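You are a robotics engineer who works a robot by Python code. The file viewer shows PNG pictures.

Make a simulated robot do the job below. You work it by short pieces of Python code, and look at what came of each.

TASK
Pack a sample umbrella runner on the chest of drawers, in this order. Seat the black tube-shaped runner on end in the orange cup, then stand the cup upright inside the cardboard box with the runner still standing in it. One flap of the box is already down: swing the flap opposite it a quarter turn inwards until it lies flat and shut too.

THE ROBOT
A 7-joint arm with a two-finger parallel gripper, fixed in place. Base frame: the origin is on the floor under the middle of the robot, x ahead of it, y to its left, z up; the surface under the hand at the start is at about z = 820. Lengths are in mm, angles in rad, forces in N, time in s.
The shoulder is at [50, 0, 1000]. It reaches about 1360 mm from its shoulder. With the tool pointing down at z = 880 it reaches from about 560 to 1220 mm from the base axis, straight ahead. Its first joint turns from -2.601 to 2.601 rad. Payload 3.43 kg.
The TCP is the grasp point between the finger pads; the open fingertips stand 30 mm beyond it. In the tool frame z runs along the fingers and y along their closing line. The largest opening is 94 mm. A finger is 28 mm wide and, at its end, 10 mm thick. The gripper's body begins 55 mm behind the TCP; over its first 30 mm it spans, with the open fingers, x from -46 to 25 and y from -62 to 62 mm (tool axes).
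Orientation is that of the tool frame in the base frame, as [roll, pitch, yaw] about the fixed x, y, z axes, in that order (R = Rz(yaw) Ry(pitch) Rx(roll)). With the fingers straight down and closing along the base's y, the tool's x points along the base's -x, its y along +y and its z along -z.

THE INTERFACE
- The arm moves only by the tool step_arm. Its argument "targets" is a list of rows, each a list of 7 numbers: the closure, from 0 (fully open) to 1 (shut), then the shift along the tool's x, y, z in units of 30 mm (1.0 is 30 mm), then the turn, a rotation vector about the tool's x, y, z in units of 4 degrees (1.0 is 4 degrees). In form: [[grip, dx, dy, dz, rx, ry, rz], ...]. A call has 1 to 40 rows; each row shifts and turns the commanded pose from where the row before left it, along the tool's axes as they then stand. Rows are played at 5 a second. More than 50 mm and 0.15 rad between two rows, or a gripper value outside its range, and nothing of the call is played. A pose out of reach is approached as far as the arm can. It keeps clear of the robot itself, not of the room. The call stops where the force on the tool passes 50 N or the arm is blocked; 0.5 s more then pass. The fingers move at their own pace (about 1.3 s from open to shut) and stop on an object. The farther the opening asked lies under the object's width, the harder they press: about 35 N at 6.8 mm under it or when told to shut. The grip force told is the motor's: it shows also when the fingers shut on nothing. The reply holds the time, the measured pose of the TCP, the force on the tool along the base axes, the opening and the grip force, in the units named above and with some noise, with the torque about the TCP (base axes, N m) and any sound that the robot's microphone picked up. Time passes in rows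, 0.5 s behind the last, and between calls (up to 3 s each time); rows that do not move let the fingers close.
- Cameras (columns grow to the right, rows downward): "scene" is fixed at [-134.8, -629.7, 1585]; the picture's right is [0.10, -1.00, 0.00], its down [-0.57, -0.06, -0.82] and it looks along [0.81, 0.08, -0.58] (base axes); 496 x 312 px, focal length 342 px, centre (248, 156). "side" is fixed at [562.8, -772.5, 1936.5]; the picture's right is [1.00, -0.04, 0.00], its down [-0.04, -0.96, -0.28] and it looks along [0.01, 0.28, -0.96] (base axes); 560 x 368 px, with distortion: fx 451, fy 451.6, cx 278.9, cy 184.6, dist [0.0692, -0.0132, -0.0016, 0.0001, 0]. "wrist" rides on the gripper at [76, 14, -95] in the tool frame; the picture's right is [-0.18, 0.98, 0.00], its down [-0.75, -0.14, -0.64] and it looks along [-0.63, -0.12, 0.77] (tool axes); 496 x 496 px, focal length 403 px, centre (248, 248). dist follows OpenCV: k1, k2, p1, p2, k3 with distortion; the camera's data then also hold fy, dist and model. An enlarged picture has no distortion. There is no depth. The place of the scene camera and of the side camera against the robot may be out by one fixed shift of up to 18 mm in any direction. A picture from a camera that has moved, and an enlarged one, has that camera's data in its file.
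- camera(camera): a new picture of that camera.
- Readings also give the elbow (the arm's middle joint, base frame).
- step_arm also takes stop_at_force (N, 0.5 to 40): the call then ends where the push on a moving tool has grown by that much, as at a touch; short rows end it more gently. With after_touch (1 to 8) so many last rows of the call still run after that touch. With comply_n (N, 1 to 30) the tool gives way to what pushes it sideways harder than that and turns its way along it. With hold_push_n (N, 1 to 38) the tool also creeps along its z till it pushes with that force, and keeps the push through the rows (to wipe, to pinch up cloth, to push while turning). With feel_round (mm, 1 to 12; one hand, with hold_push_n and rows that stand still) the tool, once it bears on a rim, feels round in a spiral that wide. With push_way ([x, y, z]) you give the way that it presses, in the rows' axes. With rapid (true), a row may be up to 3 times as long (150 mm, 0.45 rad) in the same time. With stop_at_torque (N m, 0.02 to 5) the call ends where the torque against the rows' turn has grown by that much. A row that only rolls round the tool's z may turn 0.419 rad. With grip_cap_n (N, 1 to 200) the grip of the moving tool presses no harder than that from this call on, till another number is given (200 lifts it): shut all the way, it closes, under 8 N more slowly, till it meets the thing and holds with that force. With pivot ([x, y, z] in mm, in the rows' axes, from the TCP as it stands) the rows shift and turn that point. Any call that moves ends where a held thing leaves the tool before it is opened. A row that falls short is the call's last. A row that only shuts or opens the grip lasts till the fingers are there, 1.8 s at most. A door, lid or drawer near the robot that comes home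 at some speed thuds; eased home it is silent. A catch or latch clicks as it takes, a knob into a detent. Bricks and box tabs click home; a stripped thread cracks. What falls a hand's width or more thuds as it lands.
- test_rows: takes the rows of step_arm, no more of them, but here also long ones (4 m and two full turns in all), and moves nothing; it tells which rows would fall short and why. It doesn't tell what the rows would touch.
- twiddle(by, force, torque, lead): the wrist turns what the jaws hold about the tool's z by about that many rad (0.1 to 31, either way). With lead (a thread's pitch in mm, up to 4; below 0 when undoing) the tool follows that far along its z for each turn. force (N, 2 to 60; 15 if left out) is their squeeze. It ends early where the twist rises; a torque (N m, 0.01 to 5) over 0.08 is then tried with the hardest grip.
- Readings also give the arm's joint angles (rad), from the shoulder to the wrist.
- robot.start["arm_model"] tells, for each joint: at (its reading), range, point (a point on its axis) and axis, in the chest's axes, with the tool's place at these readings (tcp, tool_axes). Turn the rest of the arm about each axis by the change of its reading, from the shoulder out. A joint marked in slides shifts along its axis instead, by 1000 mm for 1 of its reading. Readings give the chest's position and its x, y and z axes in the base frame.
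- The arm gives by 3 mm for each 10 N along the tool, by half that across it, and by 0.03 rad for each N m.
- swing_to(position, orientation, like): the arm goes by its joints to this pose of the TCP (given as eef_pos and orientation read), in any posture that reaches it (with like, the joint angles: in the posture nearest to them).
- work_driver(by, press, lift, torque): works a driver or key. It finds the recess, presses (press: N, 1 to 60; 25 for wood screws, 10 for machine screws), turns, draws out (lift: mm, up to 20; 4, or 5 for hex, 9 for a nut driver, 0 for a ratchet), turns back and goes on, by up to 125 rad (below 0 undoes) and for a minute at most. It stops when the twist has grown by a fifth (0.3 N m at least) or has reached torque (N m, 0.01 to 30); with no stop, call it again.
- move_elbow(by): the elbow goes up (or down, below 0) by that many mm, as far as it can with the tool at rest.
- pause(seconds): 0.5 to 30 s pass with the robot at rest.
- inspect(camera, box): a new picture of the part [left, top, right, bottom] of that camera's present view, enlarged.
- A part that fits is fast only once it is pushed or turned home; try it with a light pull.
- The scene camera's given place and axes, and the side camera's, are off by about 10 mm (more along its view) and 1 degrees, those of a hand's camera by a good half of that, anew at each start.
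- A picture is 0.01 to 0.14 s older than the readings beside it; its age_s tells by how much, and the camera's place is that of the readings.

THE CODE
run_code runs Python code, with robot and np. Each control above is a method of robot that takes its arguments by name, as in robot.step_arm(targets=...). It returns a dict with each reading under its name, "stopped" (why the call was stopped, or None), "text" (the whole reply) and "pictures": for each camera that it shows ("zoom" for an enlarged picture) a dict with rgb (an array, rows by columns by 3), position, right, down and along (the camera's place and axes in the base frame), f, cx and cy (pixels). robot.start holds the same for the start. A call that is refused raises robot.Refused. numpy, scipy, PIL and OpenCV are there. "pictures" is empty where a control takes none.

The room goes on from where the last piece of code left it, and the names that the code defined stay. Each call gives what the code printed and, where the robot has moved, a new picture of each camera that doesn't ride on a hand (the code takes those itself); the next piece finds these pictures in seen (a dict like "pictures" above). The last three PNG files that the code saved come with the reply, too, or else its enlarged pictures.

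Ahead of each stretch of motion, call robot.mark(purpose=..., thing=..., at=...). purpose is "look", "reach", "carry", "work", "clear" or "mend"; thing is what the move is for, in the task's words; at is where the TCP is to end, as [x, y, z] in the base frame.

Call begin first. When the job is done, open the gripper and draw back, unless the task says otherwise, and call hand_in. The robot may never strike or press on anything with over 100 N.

Request:
begin()

```text
The code runs in /workdir/runs/start0.
time: 0.0
eef_pos: [917.1, -365.6, 1161.8]
orientation: [-3.14, 0.0, 3.141]
force: [-0.2, 0.8, 0.4]
wrist_torque: [-0.03, -0.02, 0.01]
opening: 93.9
gripper_force: 0.2
joint angles: [0.4, 1.939, 0.23, 0.278, 0.0, -1.939, -0.4]
elbow: [828.3, -328.7, 1324.9]
chest position: [0.0, 0.2, 999.5]
chest axes: [[1.0, 0.0, 0.0], [0.0, 1.0, 0.0], [0.0, 0.0, 1.0]]
at 0 s; pictures: scene, side
```

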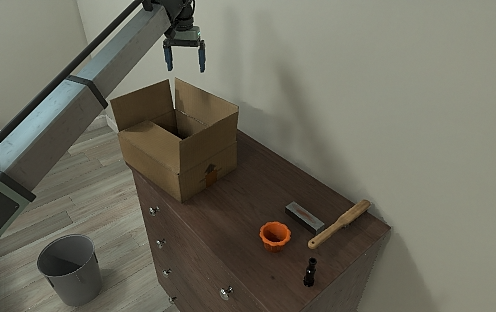

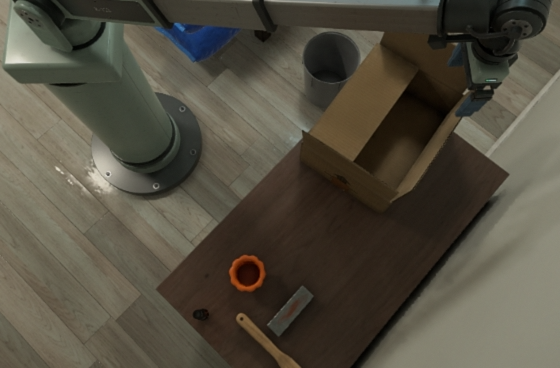

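```python
import json
from PIL import Image
print(robot.start.keys())
print(robot.start['arm_model'])
for k,p in robot.start['pictures'].items():
    print(k,{a:(b if a!='rgb' else b.shape) for a,b in p.items()})
def save(p,name,s=1):
    im=Image.fromarray(p['rgb'].astype(np.uint8))
    if s!=1: im=im.resize((int(im.width*s),int(im.height*s)),Image.LANCZOS)
    im.save(name)
Z={}
r=robot.inspect(camera='scene',box=[245,200,345,300]); Z['sc_cup']=r['pictures']['zoom']; save(Z['sc_cup'],'a.png')
print({a:(b if a!='rgb' else b.shape) for a,b in Z['sc_cup'].items()})
r=robot.inspect(camera='side',box=[180,240,280,340]); Z['sd_cup']=r['pictures']['zoom']; save(Z['sd_cup'],'b.png')
print({a:(b if a!='rgb' else b.shape) for a,b in Z['sd_cup'].items()})
r=robot.camera(camera='wrist'); Z['w0']=r['pictures']['wrist']; save(Z['w0'],'c.png',2)
print({a:(b if a!='rgb' else b.shape) for a,b in Z['w0'].items()})
```

```text
dict_keys(['stopped', 'text', 'time', 'eef_pos', 'orientation', 'force', 'wrist_torque', 'opening', 'gripper_force', 'joint angles', 'elbow', 'chest position', 'chest axes', 'pictures', 'arm_model'])
{'at': [0.39898, 1.93836, 0.23073, 0.27821, 0.0, -1.93819, -0.39881], 'range': [[-2.56563, 2.56563], [0.66323, 2.40855], [0.0, 0.33161], [0.0, 0.33161], [-2.86234, 2.86234], [-2.00713, 2.00713], [-3.00197, 3.00197]], 'point': [[50.0, 0.0, -130.0], [50.0, 0.0, 0.0], [575.2, -221.4, 219.5], [831.6, -329.5, 326.6], [831.6, -329.5, 326.6], [917.6, -365.7, 362.6], [917.6, -365.7, 297.6]], 'axis': [[0.0, 0.0, -1.0], [-0.3884, -0.9215, 0.0], [0.8599, -0.3625, 0.3594], [0.8599, -0.3625, 0.3594], [0.8599, -0.3625, 0.3594], [-0.3884, -0.9215, 0.0001], [0.0001, -0.0001, -1.0]], 'slides': [False, False, True, True, False, False, False], 'tcp': [917.6, -365.7, 162.6], 'tool_axes':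 [[-1.0, 0.0, -0.0001], [0.0, 1.0, -0.0001], [0.0001, -0.0001, -1.0]]}
scene {'position': array([-134.8, -629.7, 1585. ]), 'right': array([ 0.0985, -0.9951,  0.    ]), 'down': array([-0.5745, -0.0568, -0.8165]), 'along': array([ 0.8125,  0.0804, -0.5773]), 'f': 342.4, 'cx': 248.0, 'cy': 156.0, 'age_s': 0.032, 'rgb': (312, 496, 3)}
wrist {'position': array([ 840.9, -351.7, 1256.8]), 'right': array([ 1.832e-01,  9.831e-01, -5.000e-04]), 'down': array([ 0.754 , -0.1403,  0.6417]), 'along': array([ 0.6308, -0.118 , -0.7669]), 'f': 403.4, 'cx': 248.0, 'cy': 248.0, 'age_s': 0.025, 'rgb': (496, 496, 3)}
side {'position': array([ 562.8, -772.5, 1936.5]), 'right': array([ 0.9993, -0.0368,  0.    ]), 'down': array([-0.0353, -0.9585, -0.2828]), 'along': array([ 0.0104,  0.2826, -0.9592]), 'f': 451.0, 'cx': 278.9, 'cy': 184.6, 'fy': 451.6, 'dist': array([ 0.0692, -0.0132, -0.0016,  0.0001,  0.    ]), 'model': 'radial', 'age_s': 0.034, 'rgb': (368, 560, 3)}
{'position': array([-134.8, -629.7, 1585. ]), 'right': array([ 0.0985, -0.9951,  0.    ]), 'down': array([-0.5745, -0.0568, -0.8165]), 'along': array([ 0.8125,  0.0804, -0.5773]), 'f': 1068.1, 'cx': 101.4, 'cy': -137.3, 'age_s': 0.032, 'rgb': (312, 496, 3)}
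{'position': array([ 562.8, -772.5, 1936.5]), 'right': array([ 0.9993, -0.0368,  0.    ]), 'down': array([-0.0353, -0.9585, -0.2828]), 'along': array([ 0.0104,  0.2826, -0.9592]), 'f': 1680.0, 'cx': 461.3, 'cy': -205.5, 'age_s': 0.034, 'rgb': (369, 560, 3)}
{'position': array([ 840.9, -351.7, 1256.8]), 'right': array([ 1.832e-01,  9.831e-01, -5.000e-04]), 'down': array([ 0.754 , -0.1403,  0.6417]), 'along': array([ 0.6308, -0.118 , -0.7669]), 'f': 403.4, 'cx': 248.0, 'cy': 248.0, 'age_s': 0.025, 'rgb': (496, 496, 3)}
at 0 s; pictures: a.png, b.png, c.png
```

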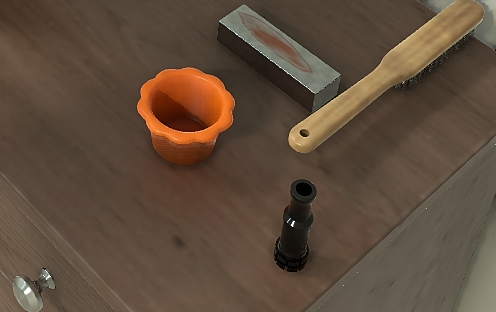

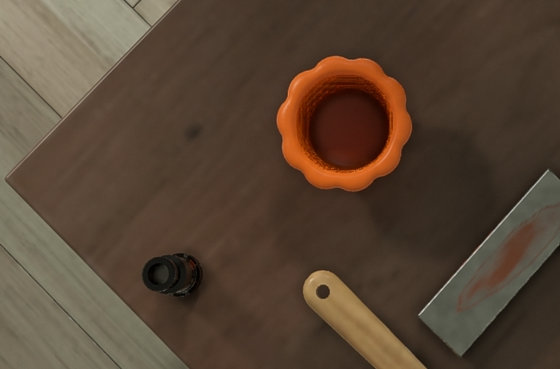

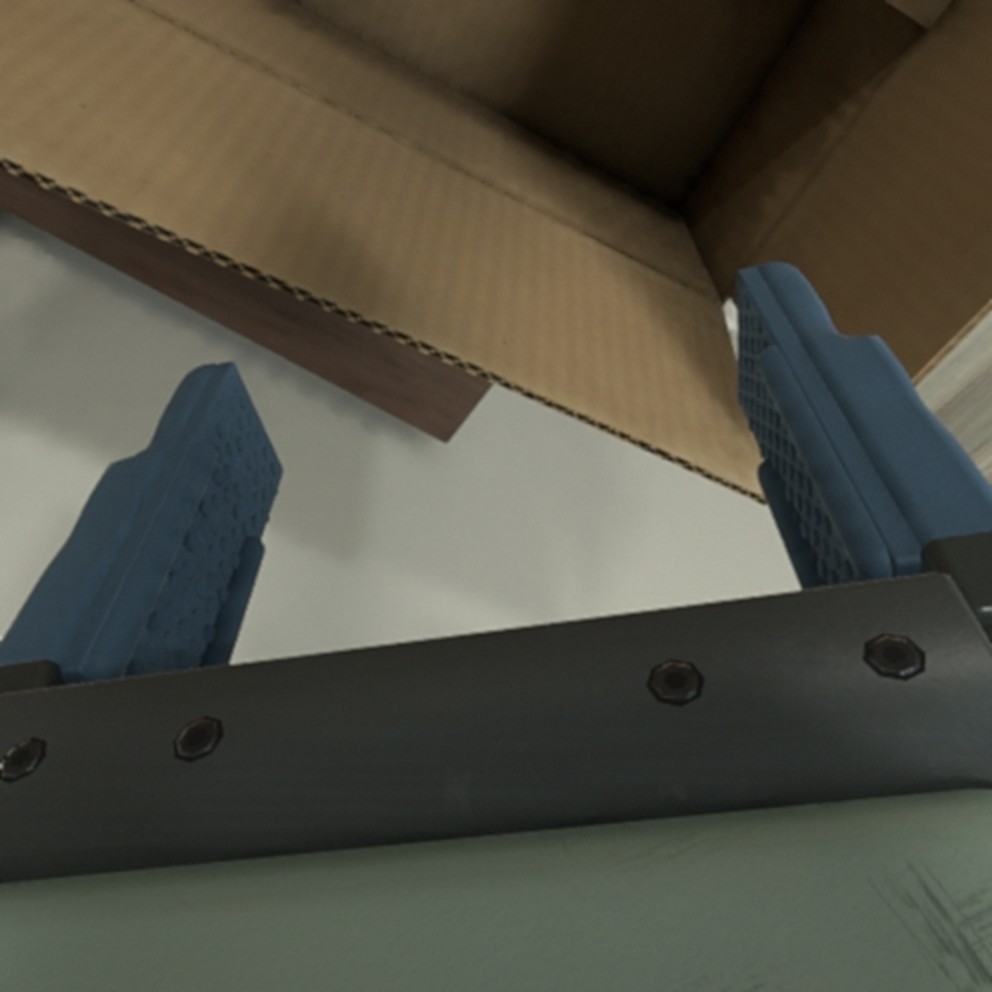

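```python
r=robot.inspect(camera='scene',box=[80,70,260,210]); Z['sc_box']=r['pictures']['zoom']; save(Z['sc_box'],'a.png',2.5)
r=robot.inspect(camera='side',box=[280,20,500,220]); Z['sd_box']=r['pictures']['zoom']; save(Z['sd_box'],'b.png',2.5)
Z['scene']=robot.start['pictures']['scene'];Z['side']=robot.start['pictures']['side']
save(Z['side'],'c.png',2.5)
for k in ['sc_box','sd_box']: print({a:(b if a!='rgb' else b.shape) for a,b in Z[k].items()})
```

```text
{'position': array([-134.8, -629.7, 1585. ]), 'right': array([ 0.0985, -0.9951,  0.    ]), 'down': array([-0.5745, -0.0568, -0.8165]), 'along': array([ 0.8125,  0.0804, -0.5773]), 'f': 763.0, 'cx': 421.8, 'cy': 191.7, 'age_s': 0.032, 'rgb': (312, 496, 3)}
{'position': array([ 562.8, -772.5, 1936.5]), 'right': array([ 0.9993, -0.0368,  0.    ]), 'down': array([-0.0353, -0.9585, -0.2828]), 'along': array([ 0.0104,  0.2826, -0.9592]), 'f': 840.6, 'cx': 76.0, 'cy': 303.1, 'age_s': 0.034, 'rgb': (369, 560, 3)}
at 0 s; pictures: a.png, b.png, c.png
```

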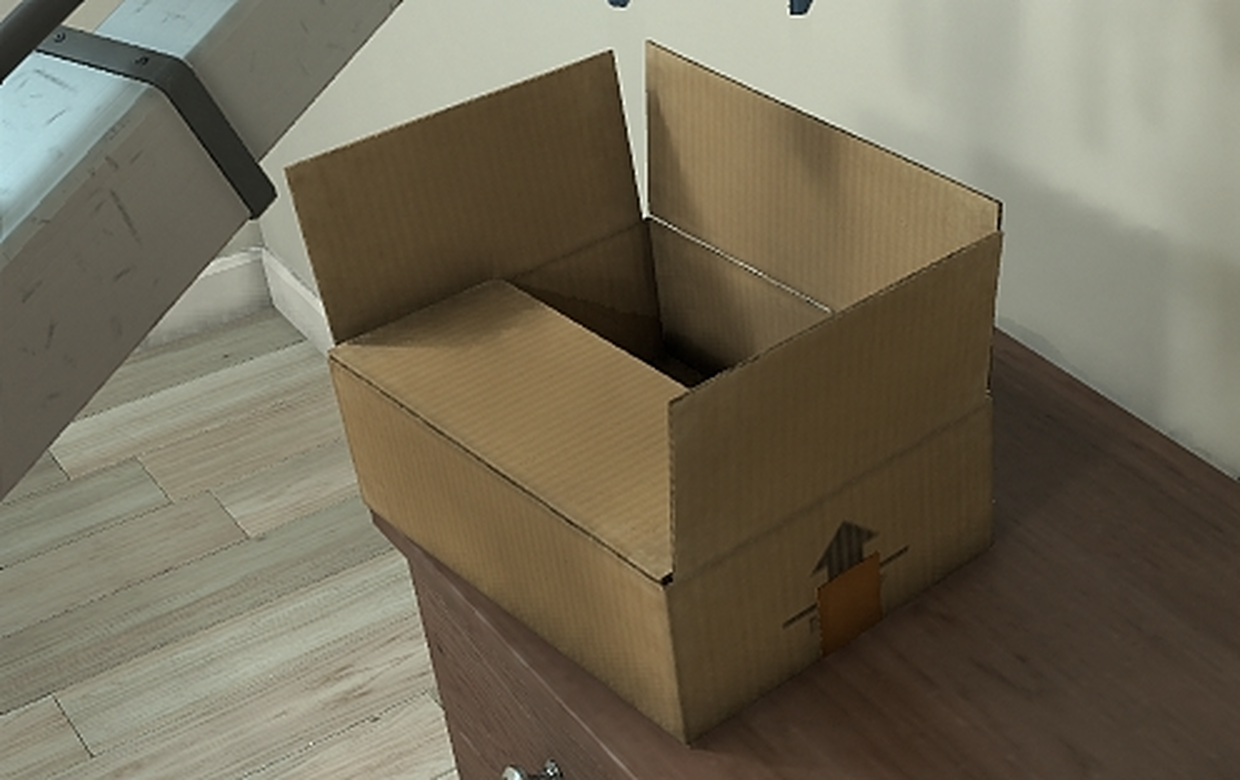

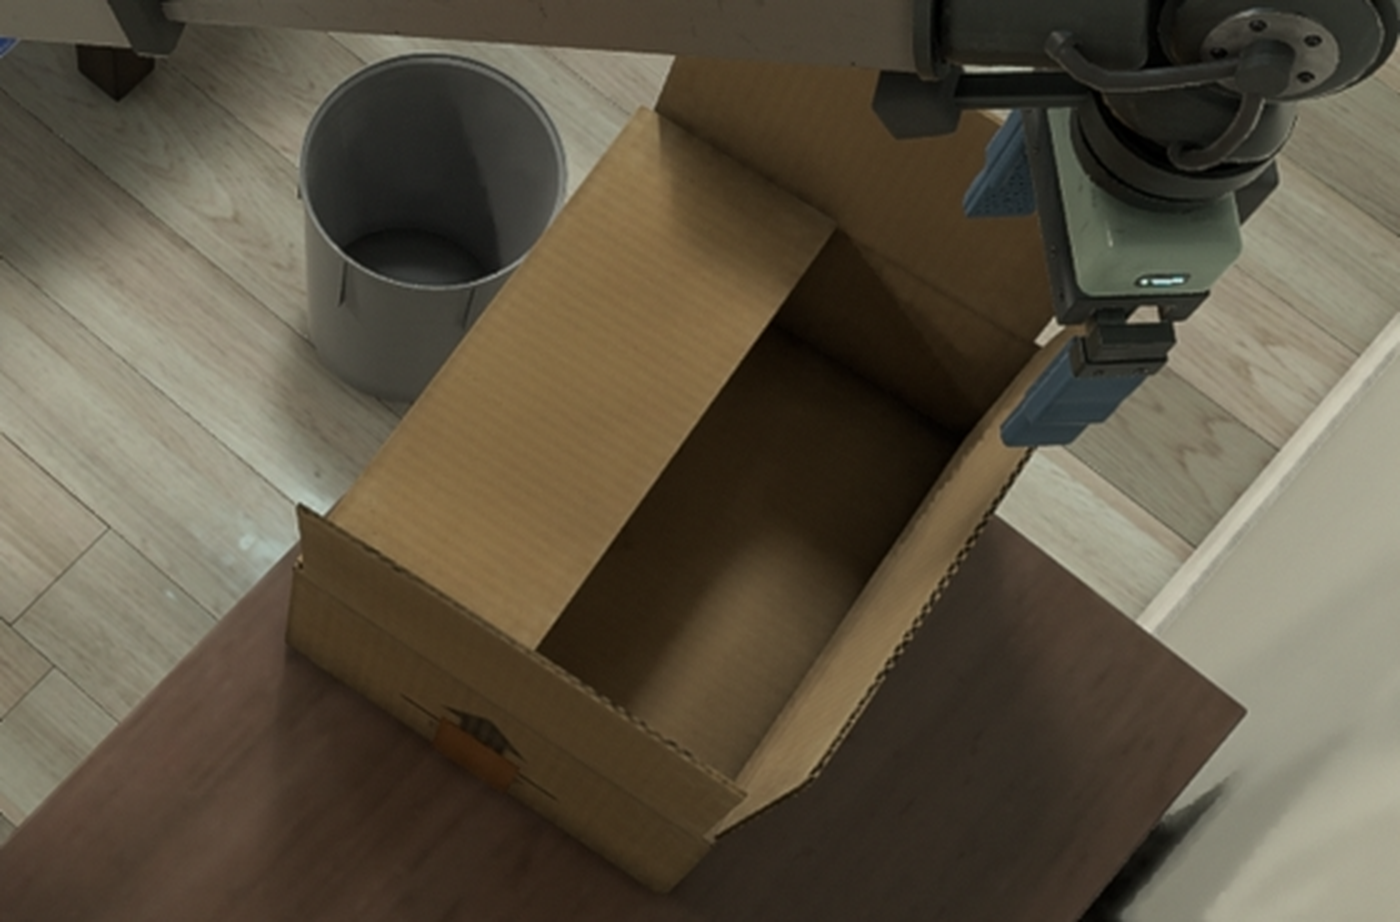

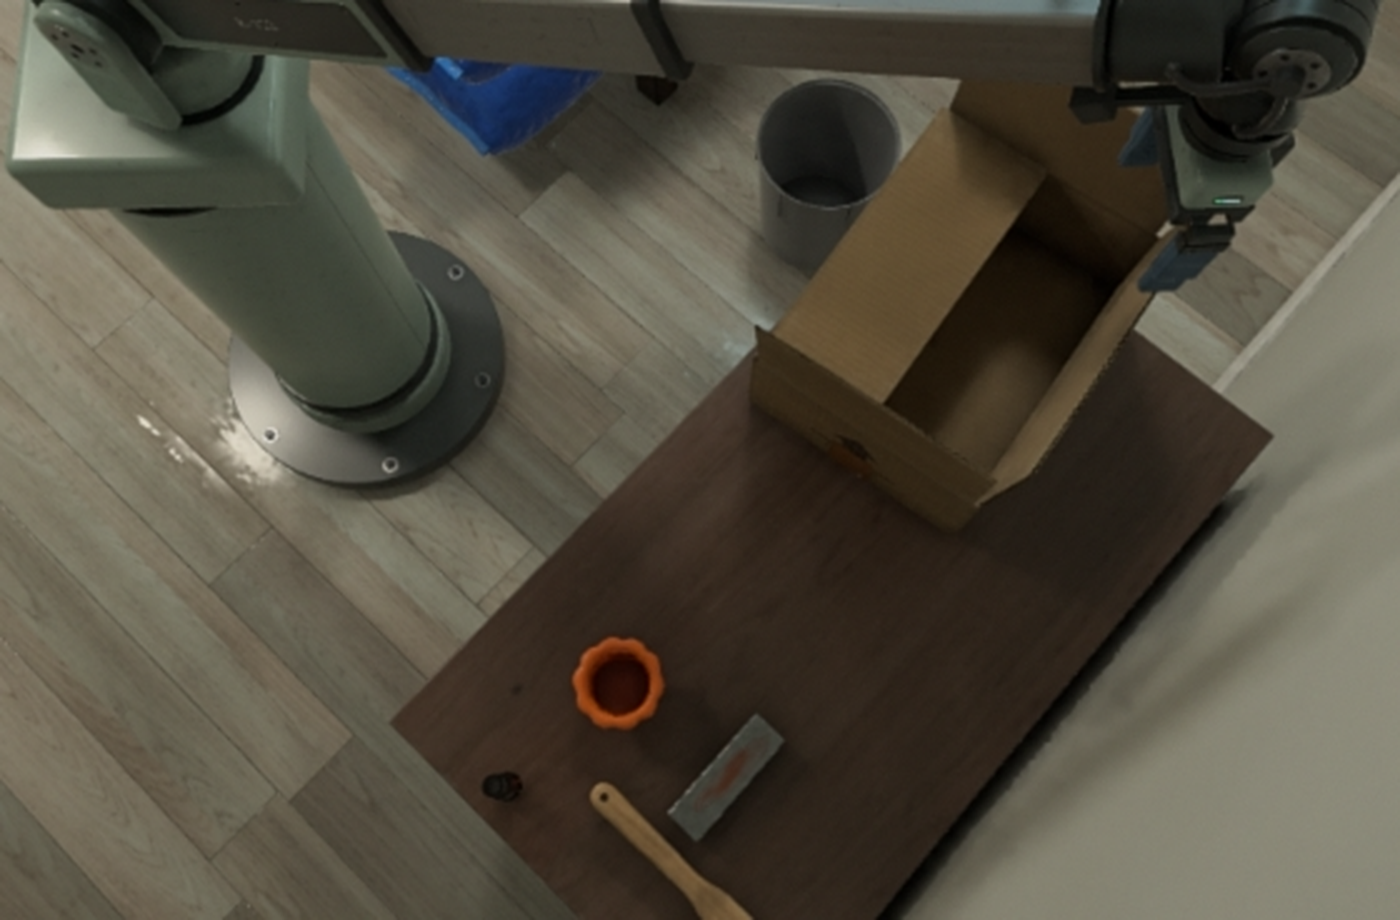

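```python
import cv2
from scipy.spatial.transform import Rotation as Rot
np.set_printoptions(precision=2,suppress=True)
def ray(p,u,v):
    if 'dist' in p:
        K=np.array([[p['f'],0,p['cx']],[0,p['fy'],p['cy']],[0,0,1]])
        x,y=cv2.undistortPoints(np.array([[[u,v]]],float),K,np.array(p['dist']))[0,0]
    else:
        x=(u-p['cx'])/p['f'];y=(v-p['cy'])/p['f']
    d=p['right']*x+p['down']*y+p['along']
    return np.array(p['position'],float),d/np.linalg.norm(d)
def proj(p,X):
    d=np.array(X,float)-p['position']
    x=d@p['right']/(d@p['along']);y=d@p['down']/(d@p['along'])
    return np.array([p['cx']+p['f']*x,p['cy']+p['f']*y]).T
def tri(rays):
    A=np.zeros((3,3));b=np.zeros(3)
    for o,d in rays:
        M=np.eye(3)-np.outer(d,d);A+=M;b+=M@o
    X=np.linalg.solve(A,b)
    return X,[round(float(np.linalg.norm(np.cross(X-o,d))),1) for o,d in rays]
def onz(p,u,v,z):
    o,d=ray(p,u,v);return o+d*(z-o[2])/d[2]
pts={'Abot':((690,746),(287,641)),'Atop':((668,583),(296,566)),'Aflap':((671,401),(299,505)),
'Bbot':((991,546),(668,895)),'Btop':((989,395),(714,838)),'Bflap':((1000,233),(746,796)),'Lnear':((1001,204),(808,783)),
'Ctop':((646,217),(1036,343)),'Dtop':((331,349),(645,108)),'Mfar':((500,279),(835,227))}
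for k,(a,b) in pts.items():
    print(k,*tri([ray(Z['sc_box'],a[0]/2.5,a[1]/2.5),ray(Z['sd_box'],b[0]/2.5,b[1]/2.5)]))
r=robot.inspect(camera='scene',box=[150,20,230,80]); Z['sc_f']=r['pictures']['zoom']; save(Z['sc_f'],'a.png',2)
r=robot.inspect(camera='side',box=[430,35,520,125]); Z['sd_f']=r['pictures']['zoom']; save(Z['sd_f'],'b.png',2)
r=robot.inspect(camera='scene',box=[270,245,350,295]); Z['sc_r']=r['pictures']['zoom']; save(Z['sc_r'],'c.png',2)
```

```text
Abot [ 630.86 -364.58  837.38] [17.6, 17.6]
Atop [ 629.81 -366.26  954.78] [17.7, 17.7]
Aflap [ 624.28 -383.52 1073.03] [17.9, 17.9]
Bbot [ 828.42 -513.86  840.41] [20.9, 20.9]
Btop [ 825.07 -513.66  957.51] [19.3, 19.3]
Bflap [ 809.11 -524.42 1075.88] [19.5, 19.5]
Lnear [ 834.66 -521.47 1080.87] [19.0, 19.0]
Ctop [1018.79 -252.36  960.03] [23.5, 23.5]
Dtop [ 829.31 -104.47  958.  ] [23.0, 23.0]
Mfar [ 922.53 -181.04  960.1 ] [23.4, 23.4]
at 0 s; pictures: a.png, b.png, c.png
```

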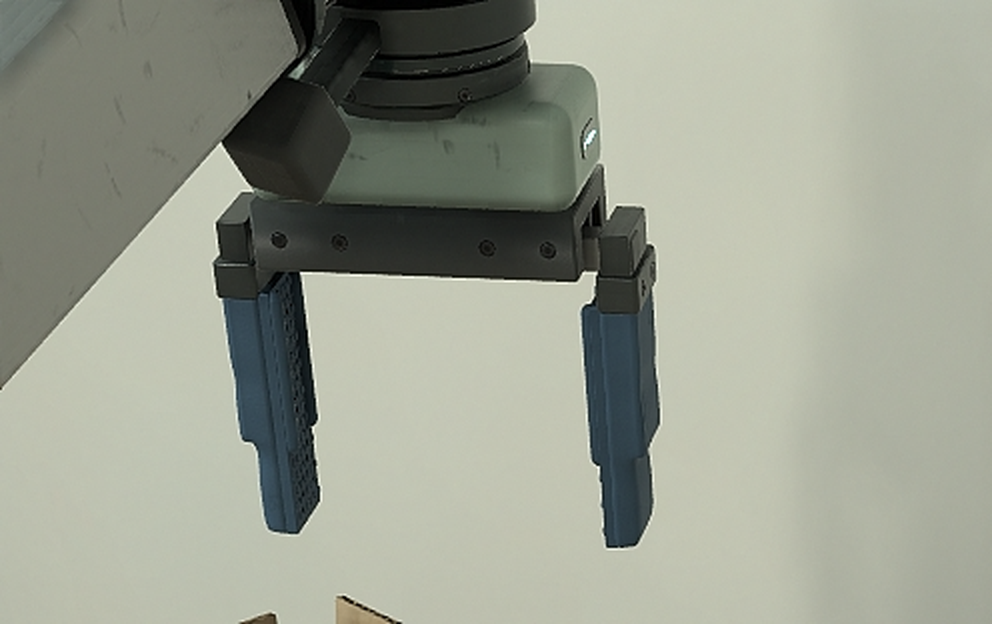

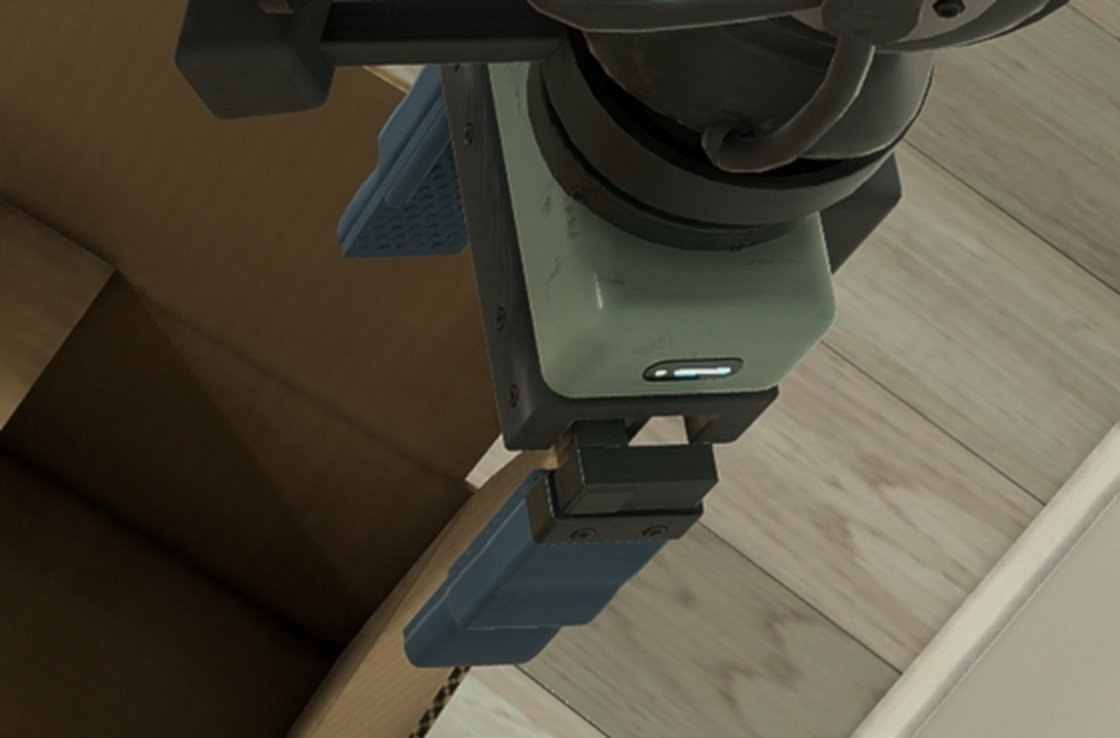

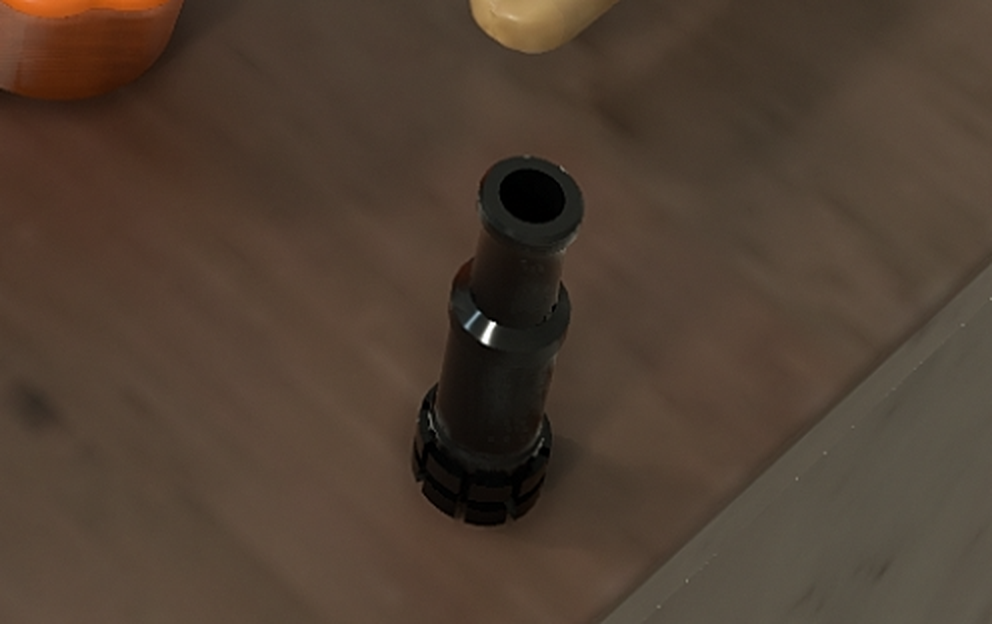

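```python
tcp0=np.array([917.3,-365.6,1162.0])
for nm in ['sc_f','sd_f','w0']:
    print(nm,[ (proj(Z[nm],tcp0+[dx,dy,-30])*2).round(0).tolist() for dy in (47,-47) for dx in (-14,14)])
r=robot.inspect(camera='scene',box=[240,185,400,312]); Z['sc_t']=r['pictures']['zoom']; save(Z['sc_t'],'a.png',2.5)
r=robot.inspect(camera='side',box=[145,240,335,368]); Z['sd_t']=r['pictures']['zoom']; save(Z['sd_t'],'b.png',2.5)
r=robot.inspect(camera='side',box=[0,0,240,210]); Z['sd_b']=r['pictures']['zoom']; save(Z['sd_b'],'c.png',2.5)
print(proj(Z['sd_b'],[0,0,0])*2.5,proj(Z['sd_b'],[50,0,1000])*2.5,proj(Z['sd_b'],[50,0,870])*2.5)
```

```text
sc_f [[446.0, 645.0], [467.0, 611.0], [738.0, 657.0], [754.0, 622.0]]
sd_f [[301.0, 310.0], [417.0, 307.0], [357.0, 668.0], [476.0, 664.0]]
w0 [[767.0, 264.0], [763.0, 406.0], [222.0, 357.0], [278.0, 479.0]]
[662.85 641.99] [258.68 -16.92] [357.28 126.21]
at 0 s; pictures: a.png, b.png, c.png
```

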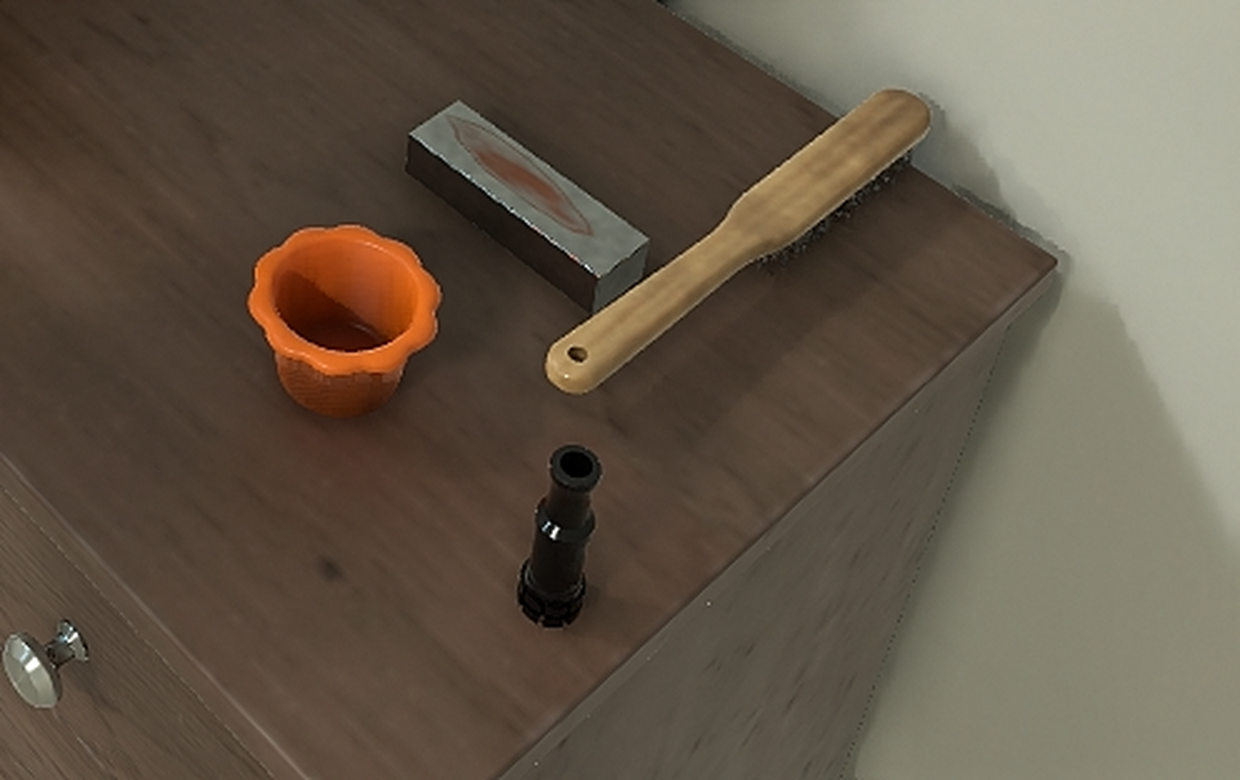

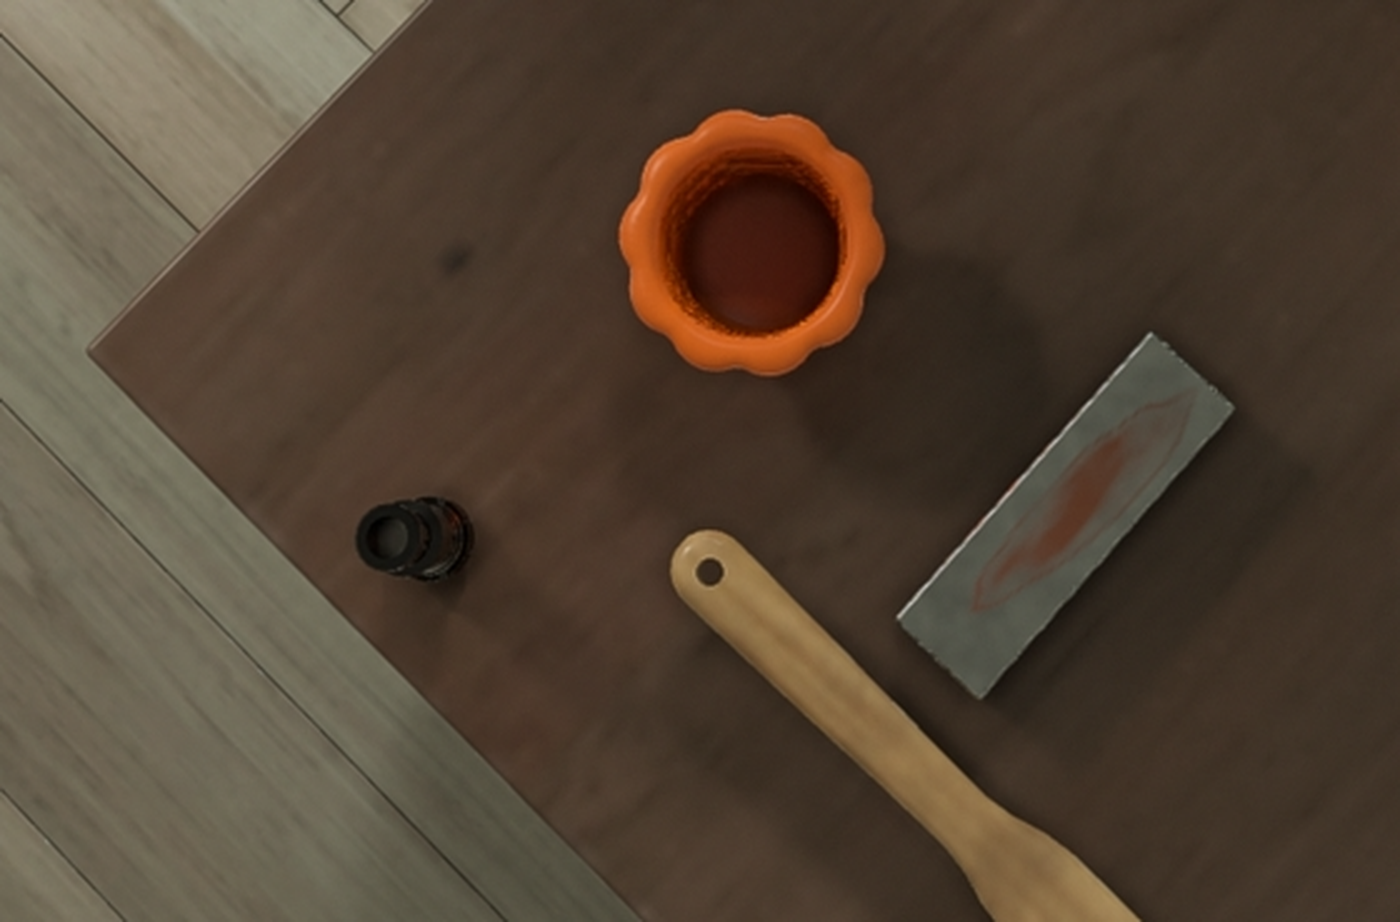

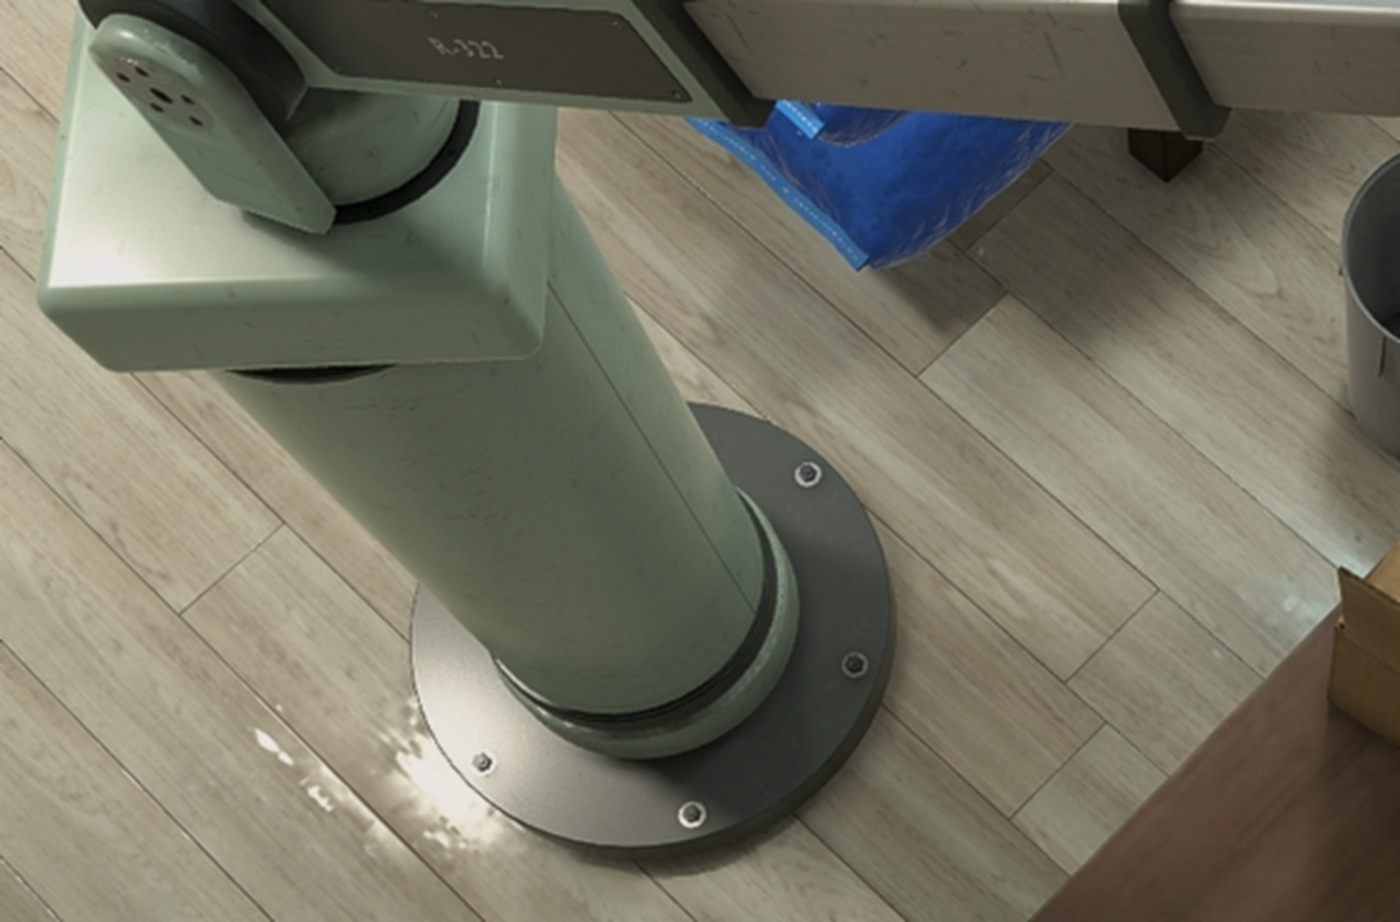

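```python
from scipy.optimize import least_squares
def Rm(o): return Rot.from_euler('xyz',o).as_matrix()
R0=Rm(robot.start['orientation'])
POSE={'w0':(tcp0,R0),'sc_f':(tcp0,R0),'sd_f':(tcp0,R0)}
def kind(nm): return 'scene' if nm.startswith('sc') else ('side' if nm.startswith('s') else 'wrist')
CAL={'scene':np.zeros(6),'side':np.zeros(6),'wrist':np.zeros(6)}
def corr(p,c):
    B=np.array([p['right'],p['down'],p['along']]).T
    B2=B@Rot.from_rotvec(c[3:]).as_matrix()
    q=dict(p);q['position']=np.array(p['position'])+B@c[:3];q['right'],q['down'],q['along']=B2.T
    return q
def C(nm): return corr(Z[nm],CAL[kind(nm)])
OBS=[]
def ob(pt,nm,u,v,s,sig=1.5): OBS.append((pt,nm,u/s,v/s,sig/s))
for k,(a,b) in pts.items():
    ob(k,'sc_box',*a,2.5,2.5);ob(k,'sd_box',*b,2.5,2.5)
for k,(a,b) in {'knot':((330,568),(455,260)),'rtop':((576,465),(391,538)),'hole':((577,354),(710,571)),'s1':((408,135),(1150,333)),'s2':((459,101),(1235,407)),'s3':((649,241),(981,699)),'s4':((598,278),(897,620)),'cup':((345,297),(752,243))}.items():
    ob(k,'sc_t',*a,2.5,2.5);ob(k,'sd_t',*b,2.5,2.5)
ob('Ctop','w0',722,300,2,5);ob('Lfar','w0',767,503,2,5);ob('Lfar','sc_box',647,41,2.5,2.5)
ob('tc','w0',447,443,2,2);ob('tc','sd_box',1247,711,2.5,2)
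# tool points
for k,a,b,c in [('T1',(279,240),None,(893,655)),('T2',(339,242),(467,133),(676,682)),('T3',(486,247),(500,318),(198,738)),('T4',(547,250),(513,395),(20,758))]:
    ob(k,'sc_f',*a,2,2);ob(k,'w0',*c,2,3)
    if b: ob(k,'sd_f',*b,2,2)
ob('F1','sc_f',298,534,2,4);ob('F1','sd_f',343,256,2,4);ob('F1','w0',738,270,2,6)
ob('F2','sc_f',320,499,2,4);ob('F2','sd_f',465,254,2,4);ob('F2','w0',738,400,2,8)
ob('F3','sc_f',607,548,2,4);ob('F3','w0',233,362,2,6);ob('F4','w0',283,468,2,6)
bolts=[(807,473),(854,664),(692,814),(483,762)]
def solve(extra=None,verbose=True):
    names=sorted({o[0] for o in OBS if o[0][0] not in 'TF'})
    X0=[]
    for n in names:
        X0+=list(tri([ray(C(o[1]),o[2],o[3]) for o in OBS if o[0]==n])[0])
    g0=[20,45,25,-65,14,47,30,820,200]
    x0=np.r_[CAL['scene'],CAL['side'],CAL['wrist'],g0,X0]
    def unpack(x):
        cal={'scene':x[0:6],'side':x[6:12],'wrist':x[12:18]};g=x[18:27]
        P={n:x[27+3*i:30+3*i] for i,n in enumerate(names)}
        return cal,g,P
    def res(x):
        cal,g,P=unpack(x)
        T={'T1':[g[0],g[1],g[3]],'T2':[g[0],g[2],g[3]],'T3':[g[0],-g[2],g[3]],'T4':[g[0],-g[1],g[3]],
           'F1':[g[4],g[5],g[6]],'F2':[-g[4],g[5],g[6]],'F3':[g[4],-g[5],g[6]],'F4':[-g[4],-g[5],g[6]]}
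        cams={nm:corr(Z[nm],cal[kind(nm)]) for nm in {o[1] for o in OBS}|{'sd_b'}}
        r=[]
        for pt,nm,u,v,s in OBS:
            X=POSE[nm][0]+POSE[nm][1]@np.array(T[pt]) if pt in T else P[pt]
            r+=list((proj(cams[nm],X)-[u,v])/s)
        for k,(a,b) in {'scene':(15,.02),'side':(15,.02),'wrist':(5,.01)}.items():
            r+=list(cal[k][:3]/a)+list(cal[k][3:]/b)
        r+=[(g[4]-14)/1,(g[5]-47)/.5,(g[6]-30)/1,(g[7]-820)/6]
        for n in ['Abot','Bbot','knot','tc']: r.append((P[n][2]-g[7])/1.5)
        for a,b in [('Abot','Atop'),('Bbot','Btop')]: r+=list((P[a]-P[b])[:2]/2)
        for a,b in [('Atop','Dtop'),('Btop','Ctop'),('Atop','Btop')]: r.append((P[a]-P[b])[2]/2)
        for u,v in bolts: r.append((np.linalg.norm(onz(cams['sd_b'],u/2.5,v/2.5,25)[:2])-g[8])/5)
        if extra: r+=extra(cal,g,P)
        return np.array(r)
    s=least_squares(res,x0,x_scale='jac',loss='soft_l1',f_scale=2)
    cal,g,P=unpack(s.x);CAL.update(cal)
    if verbose:
        print('cost',s.cost,len(s.fun)-len(s.x))
        for k in cal: print(k,cal[k][:3],np.degrees(cal[k][3:]))
        print(g)
        for n in P: print(n,P[n])
        for i,o in enumerate(OBS):
            if np.abs(s.fun[2*i:2*i+2]).max()>2: print('res',o[:2],s.fun[2*i:2*i+2])
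    return g,P
g,P=solve()
```

```text
cost 13.809847178372046 72
scene [ 6.76  8.9  25.41] [-0.92  1.64 -0.01]
side [-1.01 -0.14 24.09] [-0.42  0.02 -0.05]
wrist [  2.27   2.02 -12.77] [-0.05 -0.27  0.27]
[ 25.02  39.14  21.52 -63.85  14.01  47.49  30.1  817.9  215.83]
Abot [ 629.74 -387.67  818.02]
Aflap [ 623.81 -403.91 1052.2 ]
Atop [ 629.34 -387.95  934.5 ]
Bbot [ 824.74 -535.92  817.67]
Bflap [ 806.98 -543.5  1051.01]
Btop [ 822.9  -534.6   933.77]
Ctop [1015.56 -279.36  934.08]
Dtop [ 827.67 -133.86  935.14]
Lfar [1029.9  -290.67 1055.9 ]
Lnear [ 832.43 -540.56 1055.67]
Mfar [ 919.4  -209.31  936.39]
cup [ 494.28 -672.66  866.86]
hole [ 479.15 -770.98  858.62]
knot [ 394.04 -670.5   818.21]
rtop [ 388.63 -758.02  902.54]
s1 [ 618.64 -703.29  843.98]
s2 [ 644.18 -727.52  844.6 ]
s3 [ 560.98 -811.96  843.29]
s4 [ 535.85 -787.38  843.85]
tc [1152.09 -445.05  817.56]
at 0 s; pictures: none, as the robot has not moved
```

```python
p=C('sd_cup');im=p['rgb'].astype(int)
m=((im[...,0]-im[...,2])>75).astype(np.uint8)
cs,_=cv2.findContours(m,cv2.RETR_EXTERNAL,cv2.CHAIN_APPROX_NONE);c=max(cs,key=len)[:,0]
W=np.array([onz(p,u+.5,v+.5,867) for u,v in c]);cc=W.mean(0)
rr=np.linalg.norm((W-cc)[:,:2],axis=1);th=np.arctan2(*(W-cc)[:,1::-1].T)
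ph=np.angle(np.sum((rr-rr.mean())*np.exp(10j*th)))/10
print('cup',cc,rr.min(),rr.max(),'lobe',np.degrees(ph))
for a in [ph+np.radians(54),ph+np.radians(36)]:
    e=(W-cc)[:,:2]@[np.cos(a),np.sin(a)];print(np.degrees(a),e.max()-e.min())
print('inner top',np.linalg.norm(onz(p,297,122,868)-onz(p,392,122,868)),'inner bottom',np.linalg.norm(onz(p,310,128,822)-onz(p,388,128,822)))
p=C('sc_r')
for z in [818,825,835,850,870,875,880,898,903]:
    X=np.array([388.6,-758,z]);print(z,proj(p,X)*2,'mm/px',((X-p['position'])@p['along'])/p['f']/2)
r=robot.inspect(camera='scene',box=[240,212,320,262]); Z['sc_c']=r['pictures']['zoom']; save(Z['sc_c'],'a.png',2)
p=C('sc_c')
for z in [818,822,860,867,870]:
    X=np.array([494.3,-672.7,z]);print(z,proj(p,X)*2,'mm/px',((X-p['position'])@p['along'])/p['f']/2)

def Rdown(deg):
    a=np.radians(deg);y=np.array([np.cos(a),np.sin(a),0]);z=np.array([0,0,-1.]);return np.array([np.cross(y,z),y,z]).T
def bez(ctrl,n=400):
    t=np.linspace(0,1,n)[:,None];Q=[np.array(c,float)[None] for c in ctrl]
    while len(Q)>1: Q=[(1-t)*a+t*b for a,b in zip(Q,Q[1:])]
    return Q[0]
def timed(path,vmax,acc):
    s=np.r_[0,np.cumsum(np.linalg.norm(np.diff(path,axis=0),axis=1))];L=s[-1]
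    n=1
    while True:
        k=np.arange(n);v=np.minimum(vmax,acc*np.minimum(k+.6,n-1-k+.6))
        if v.sum()>=L: break
        n+=1
    u=np.cumsum(v)/v.sum()
    return np.array([np.interp(u*L,s,path[:,i]) for i in range(3)]).T,u
def rows_from(p0,R0,ps,Rs,gs):
    rows=[]
    for p,R,g_ in zip(ps,Rs,gs):
        rows.append([float(g_)]+list(map(float,R0.T@(p-p0)/30))+list(map(float,np.degrees(Rot.from_matrix(R0.T@R).as_rotvec())/4)))
        p0,R0=p,R
    return rows
last=robot.start
def cur(): return np.array(last['eef_pos'],float),Rm(last['orientation'])
def plan(path,R1,g0,g1=None,vmax=40,acc=10):
    p0,R0=cur();ps,u=timed(path,vmax,acc)
    rv=Rot.from_matrix(R0.T@R1).as_rotvec()
    Rs=[R0@Rot.from_rotvec(rv*x).as_matrix() for x in u]
    gs=[g0+((g0 if g1 is None else g1)-g0)*x for x in u]
    return rows_from(p0,R0,ps,Rs,gs),ps
def go(rows,**kw):
    global last
    last=robot.step_arm(targets=rows,**kw);print(last['text']);return last
def G(w): return float(np.clip(1-w/94,0,1))
p0,_=cur()
rows,ps=plan(bez([p0,[700,-560,1165],[400,-750,1130],[388.6,-758,965]]),Rdown(50),0,G(54))
print(ps,len(rows));print(robot.test_rows(targets=rows)['text'])
```

```text
cup [ 494.01 -672.61  867.  ] 38.00775314252624 41.94828117146816 lobe -6.837148776732352
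47.16285122326765 80.7315908473675
29.162851223267648 83.31647545244357
inner top 58.23693366549979 inner bottom 49.87128246483831
818 [475.69 463.65] mm/px 0.19835062352948557
825 [479.98 442.74] mm/px 0.19737752259156158
835 [486.17 412.52] mm/px 0.19598737839452735
850 [495.63 366.36] mm/px 0.19390216209897596
870 [508.57 303.26] mm/px 0.19112187370490744
875 [511.86 287.2 ] mm/px 0.1904268016063903
880 [515.18 271.01] mm/px 0.18973172950787318
898 [527.33 211.77] mm/px 0.18722946995321152
903 [530.76 195.03] mm/px 0.1865343978546944
818 [424.54 416.92] mm/px 0.21943342434638394
822 [425.67 404.99] mm/px 0.21887736666757024
860 [436.73 288.55] mm/px 0.2135948187188401
867 [438.83 266.46] mm/px 0.2126217177809161
870 [439.73 256.94] mm/px 0.21220467452180583
[[ 912.84 -369.41 1161.86]
 [ 901.43 -379.5  1161.96]
 [ 882.74 -395.75 1161.98]
 [ 856.62 -417.95 1161.67]
 [ 827.29 -442.24 1160.85]
 [ 797.67 -466.16 1159.49]
 [ 767.82 -489.74 1157.55]
 [ 737.76 -513.   1154.96]
 [ 707.54 -535.95 1151.67]
 [ 677.18 -558.59 1147.57]
 [ 646.73 -580.92 1142.56]
 [ 616.24 -602.94 1136.5 ]
 [ 585.78 -624.61 1129.2 ]
 [ 555.43 -645.89 1120.42]
 [ 525.35 -666.7  1109.82]
 [ 495.75 -686.91 1096.92]
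 [ 467.05 -706.26 1081.06]
 [ 439.98 -724.28 1061.28]
 [ 416.03 -740.05 1036.31]
 [ 399.33 -750.96 1008.54]
 [ 391.65 -755.97  985.6 ]
 [ 389.11 -757.65  970.68]
 [ 388.6  -758.    965.  ]] 23
would fall short: row 4, 5, 6, 7, 8, 9 (row 4: the arm would meet the robot's body; short by 30.0 mm and 0.035 rad; another posture of the arm reaches the last pose)
at 0 s; pictures: scene, side, a.png
```

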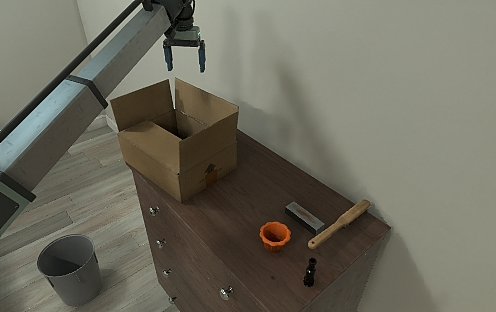

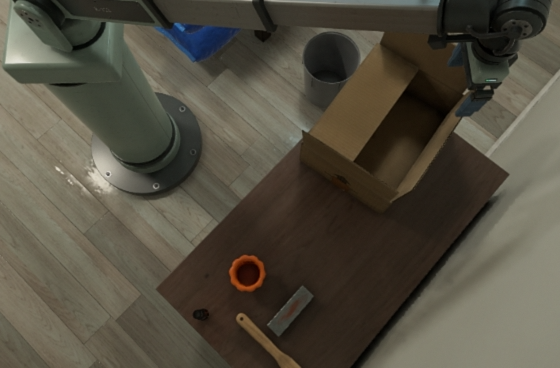

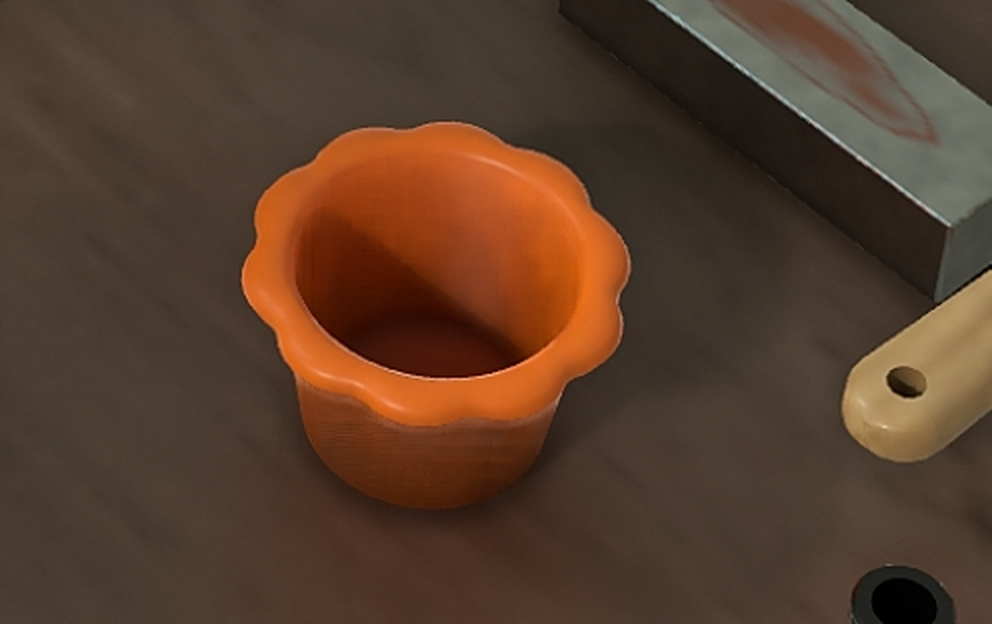

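```python
rows,ps=plan(bez([p0,[740,-560,1130],[410,-750,1090],[388.6,-758,965]]),Rdown(47.2),0,G(54))
print(ps,len(rows));print(robot.test_rows(targets=rows)['text'])
```

```text
[[ 913.16 -369.9  1161.1 ]
 [ 902.53 -381.23 1159.22]
 [ 884.88 -399.29 1156.18]
 [ 859.8  -423.65 1151.93]
 [ 831.19 -449.91 1147.11]
 [ 801.94 -475.41 1142.12]
 [ 772.15 -500.24 1136.89]
 [ 741.9  -524.44 1131.36]
 [ 711.27 -548.07 1125.45]
 [ 680.32 -571.15 1119.08]
 [ 649.12 -593.72 1112.14]
 [ 617.71 -615.77 1104.51]
 [ 586.16 -637.31 1096.02]
 [ 554.56 -658.32 1086.46]
 [ 523.02 -678.72 1075.52]
 [ 491.73 -698.43 1062.72]
 [ 461.05 -717.2  1047.34]
 [ 431.75 -734.54 1028.11]
 [ 408.21 -747.91 1005.7 ]
 [ 395.02 -754.97  985.23]
 [ 389.81 -757.5   970.72]
 [ 388.6  -758.    965.  ]] 22
every row is in reach
at 0 s; pictures: scene, side
```

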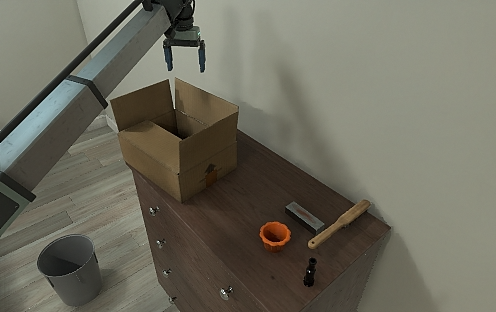

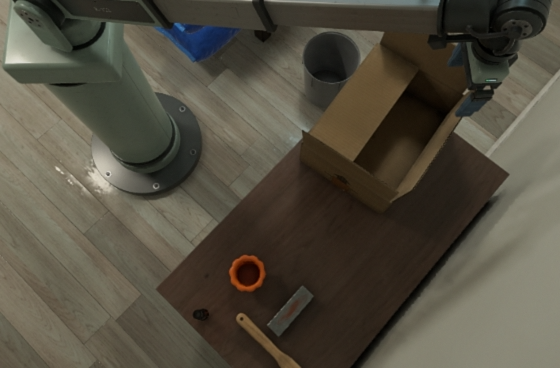

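```python
robot.mark(purpose='reach',thing='black tube-shaped runner',at=[388.6,-758,910])
go(rows)
def zoom(cam,X,half,nm):
    u,v=proj(corr(Z[cam],CAL[cam]),X);H,W_=Z[cam]['rgb'].shape[:2]
    b=[max(0,u-half*1.5),max(0,v-half),min(W_,u+half*1.5),min(H,v+half)]
    r=robot.inspect(camera=cam,box=[int(round(x)) for x in b]);Z[nm]=r['pictures']['zoom'];POSE[nm]=cur()
def wrist(nm):
    Z[nm]=robot.camera(camera='wrist')['pictures']['wrist'];POSE[nm]=cur()
from PIL import ImageDraw
def show(nm,fn,Xs=(),s=2,gam=1):
    p=C(nm);a=(255*(p['rgb']/255.)**gam).astype(np.uint8)
    im=Image.fromarray(a);im=im.resize((int(im.width*s),int(im.height*s)),Image.LANCZOS);d=ImageDraw.Draw(im)
    for X in Xs:
        u,v=proj(p,X)*s;d.ellipse([u-2,v-2,u+2,v+2],fill=(0,255,0))
    im.save(fn)
def tips():
    p,R=cur();h=last['opening']/2
    return [p+R@[x,y,30] for y in (h,-h) for x in (14,-14)]
wrist('w1');zoom('scene',[388,-758,935],45,'sc_1');zoom('side',[388,-758,950],45,'sd_1')
for nm,fn in [('w1','a.png'),('sc_1','b.png'),('sd_1','c.png')]: show(nm,fn,tips()+[P['rtop'],P['hole'],P['s4'],P['s3'],P['cup']])
```

```text
time: 4.8
eef_pos: [390.5, -756.8, 964.7]
orientation: [3.14, 0.0, 2.4]
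force: [0.3, 0.7, -0.1]
wrist_torque: [-0.01, -0.03, 0.02]
opening: 55.1
gripper_force: 0.0
joint angles: [1.15, 1.766, 0.154, 0.194, 0.002, -1.768, -0.408]
elbow: [352.5, -668.9, 1147.5]
joints allow a turn about the tool's z of: [3.316, -2.618]
chest position: [0.0, 0.2, 999.5]
chest axes: [[1.0, 0.0, 0.0], [0.0, 1.0, 0.0], [0.0, 0.0, 1.0]]
at 5 s; pictures: scene, side, a.png, b.png, c.png
```

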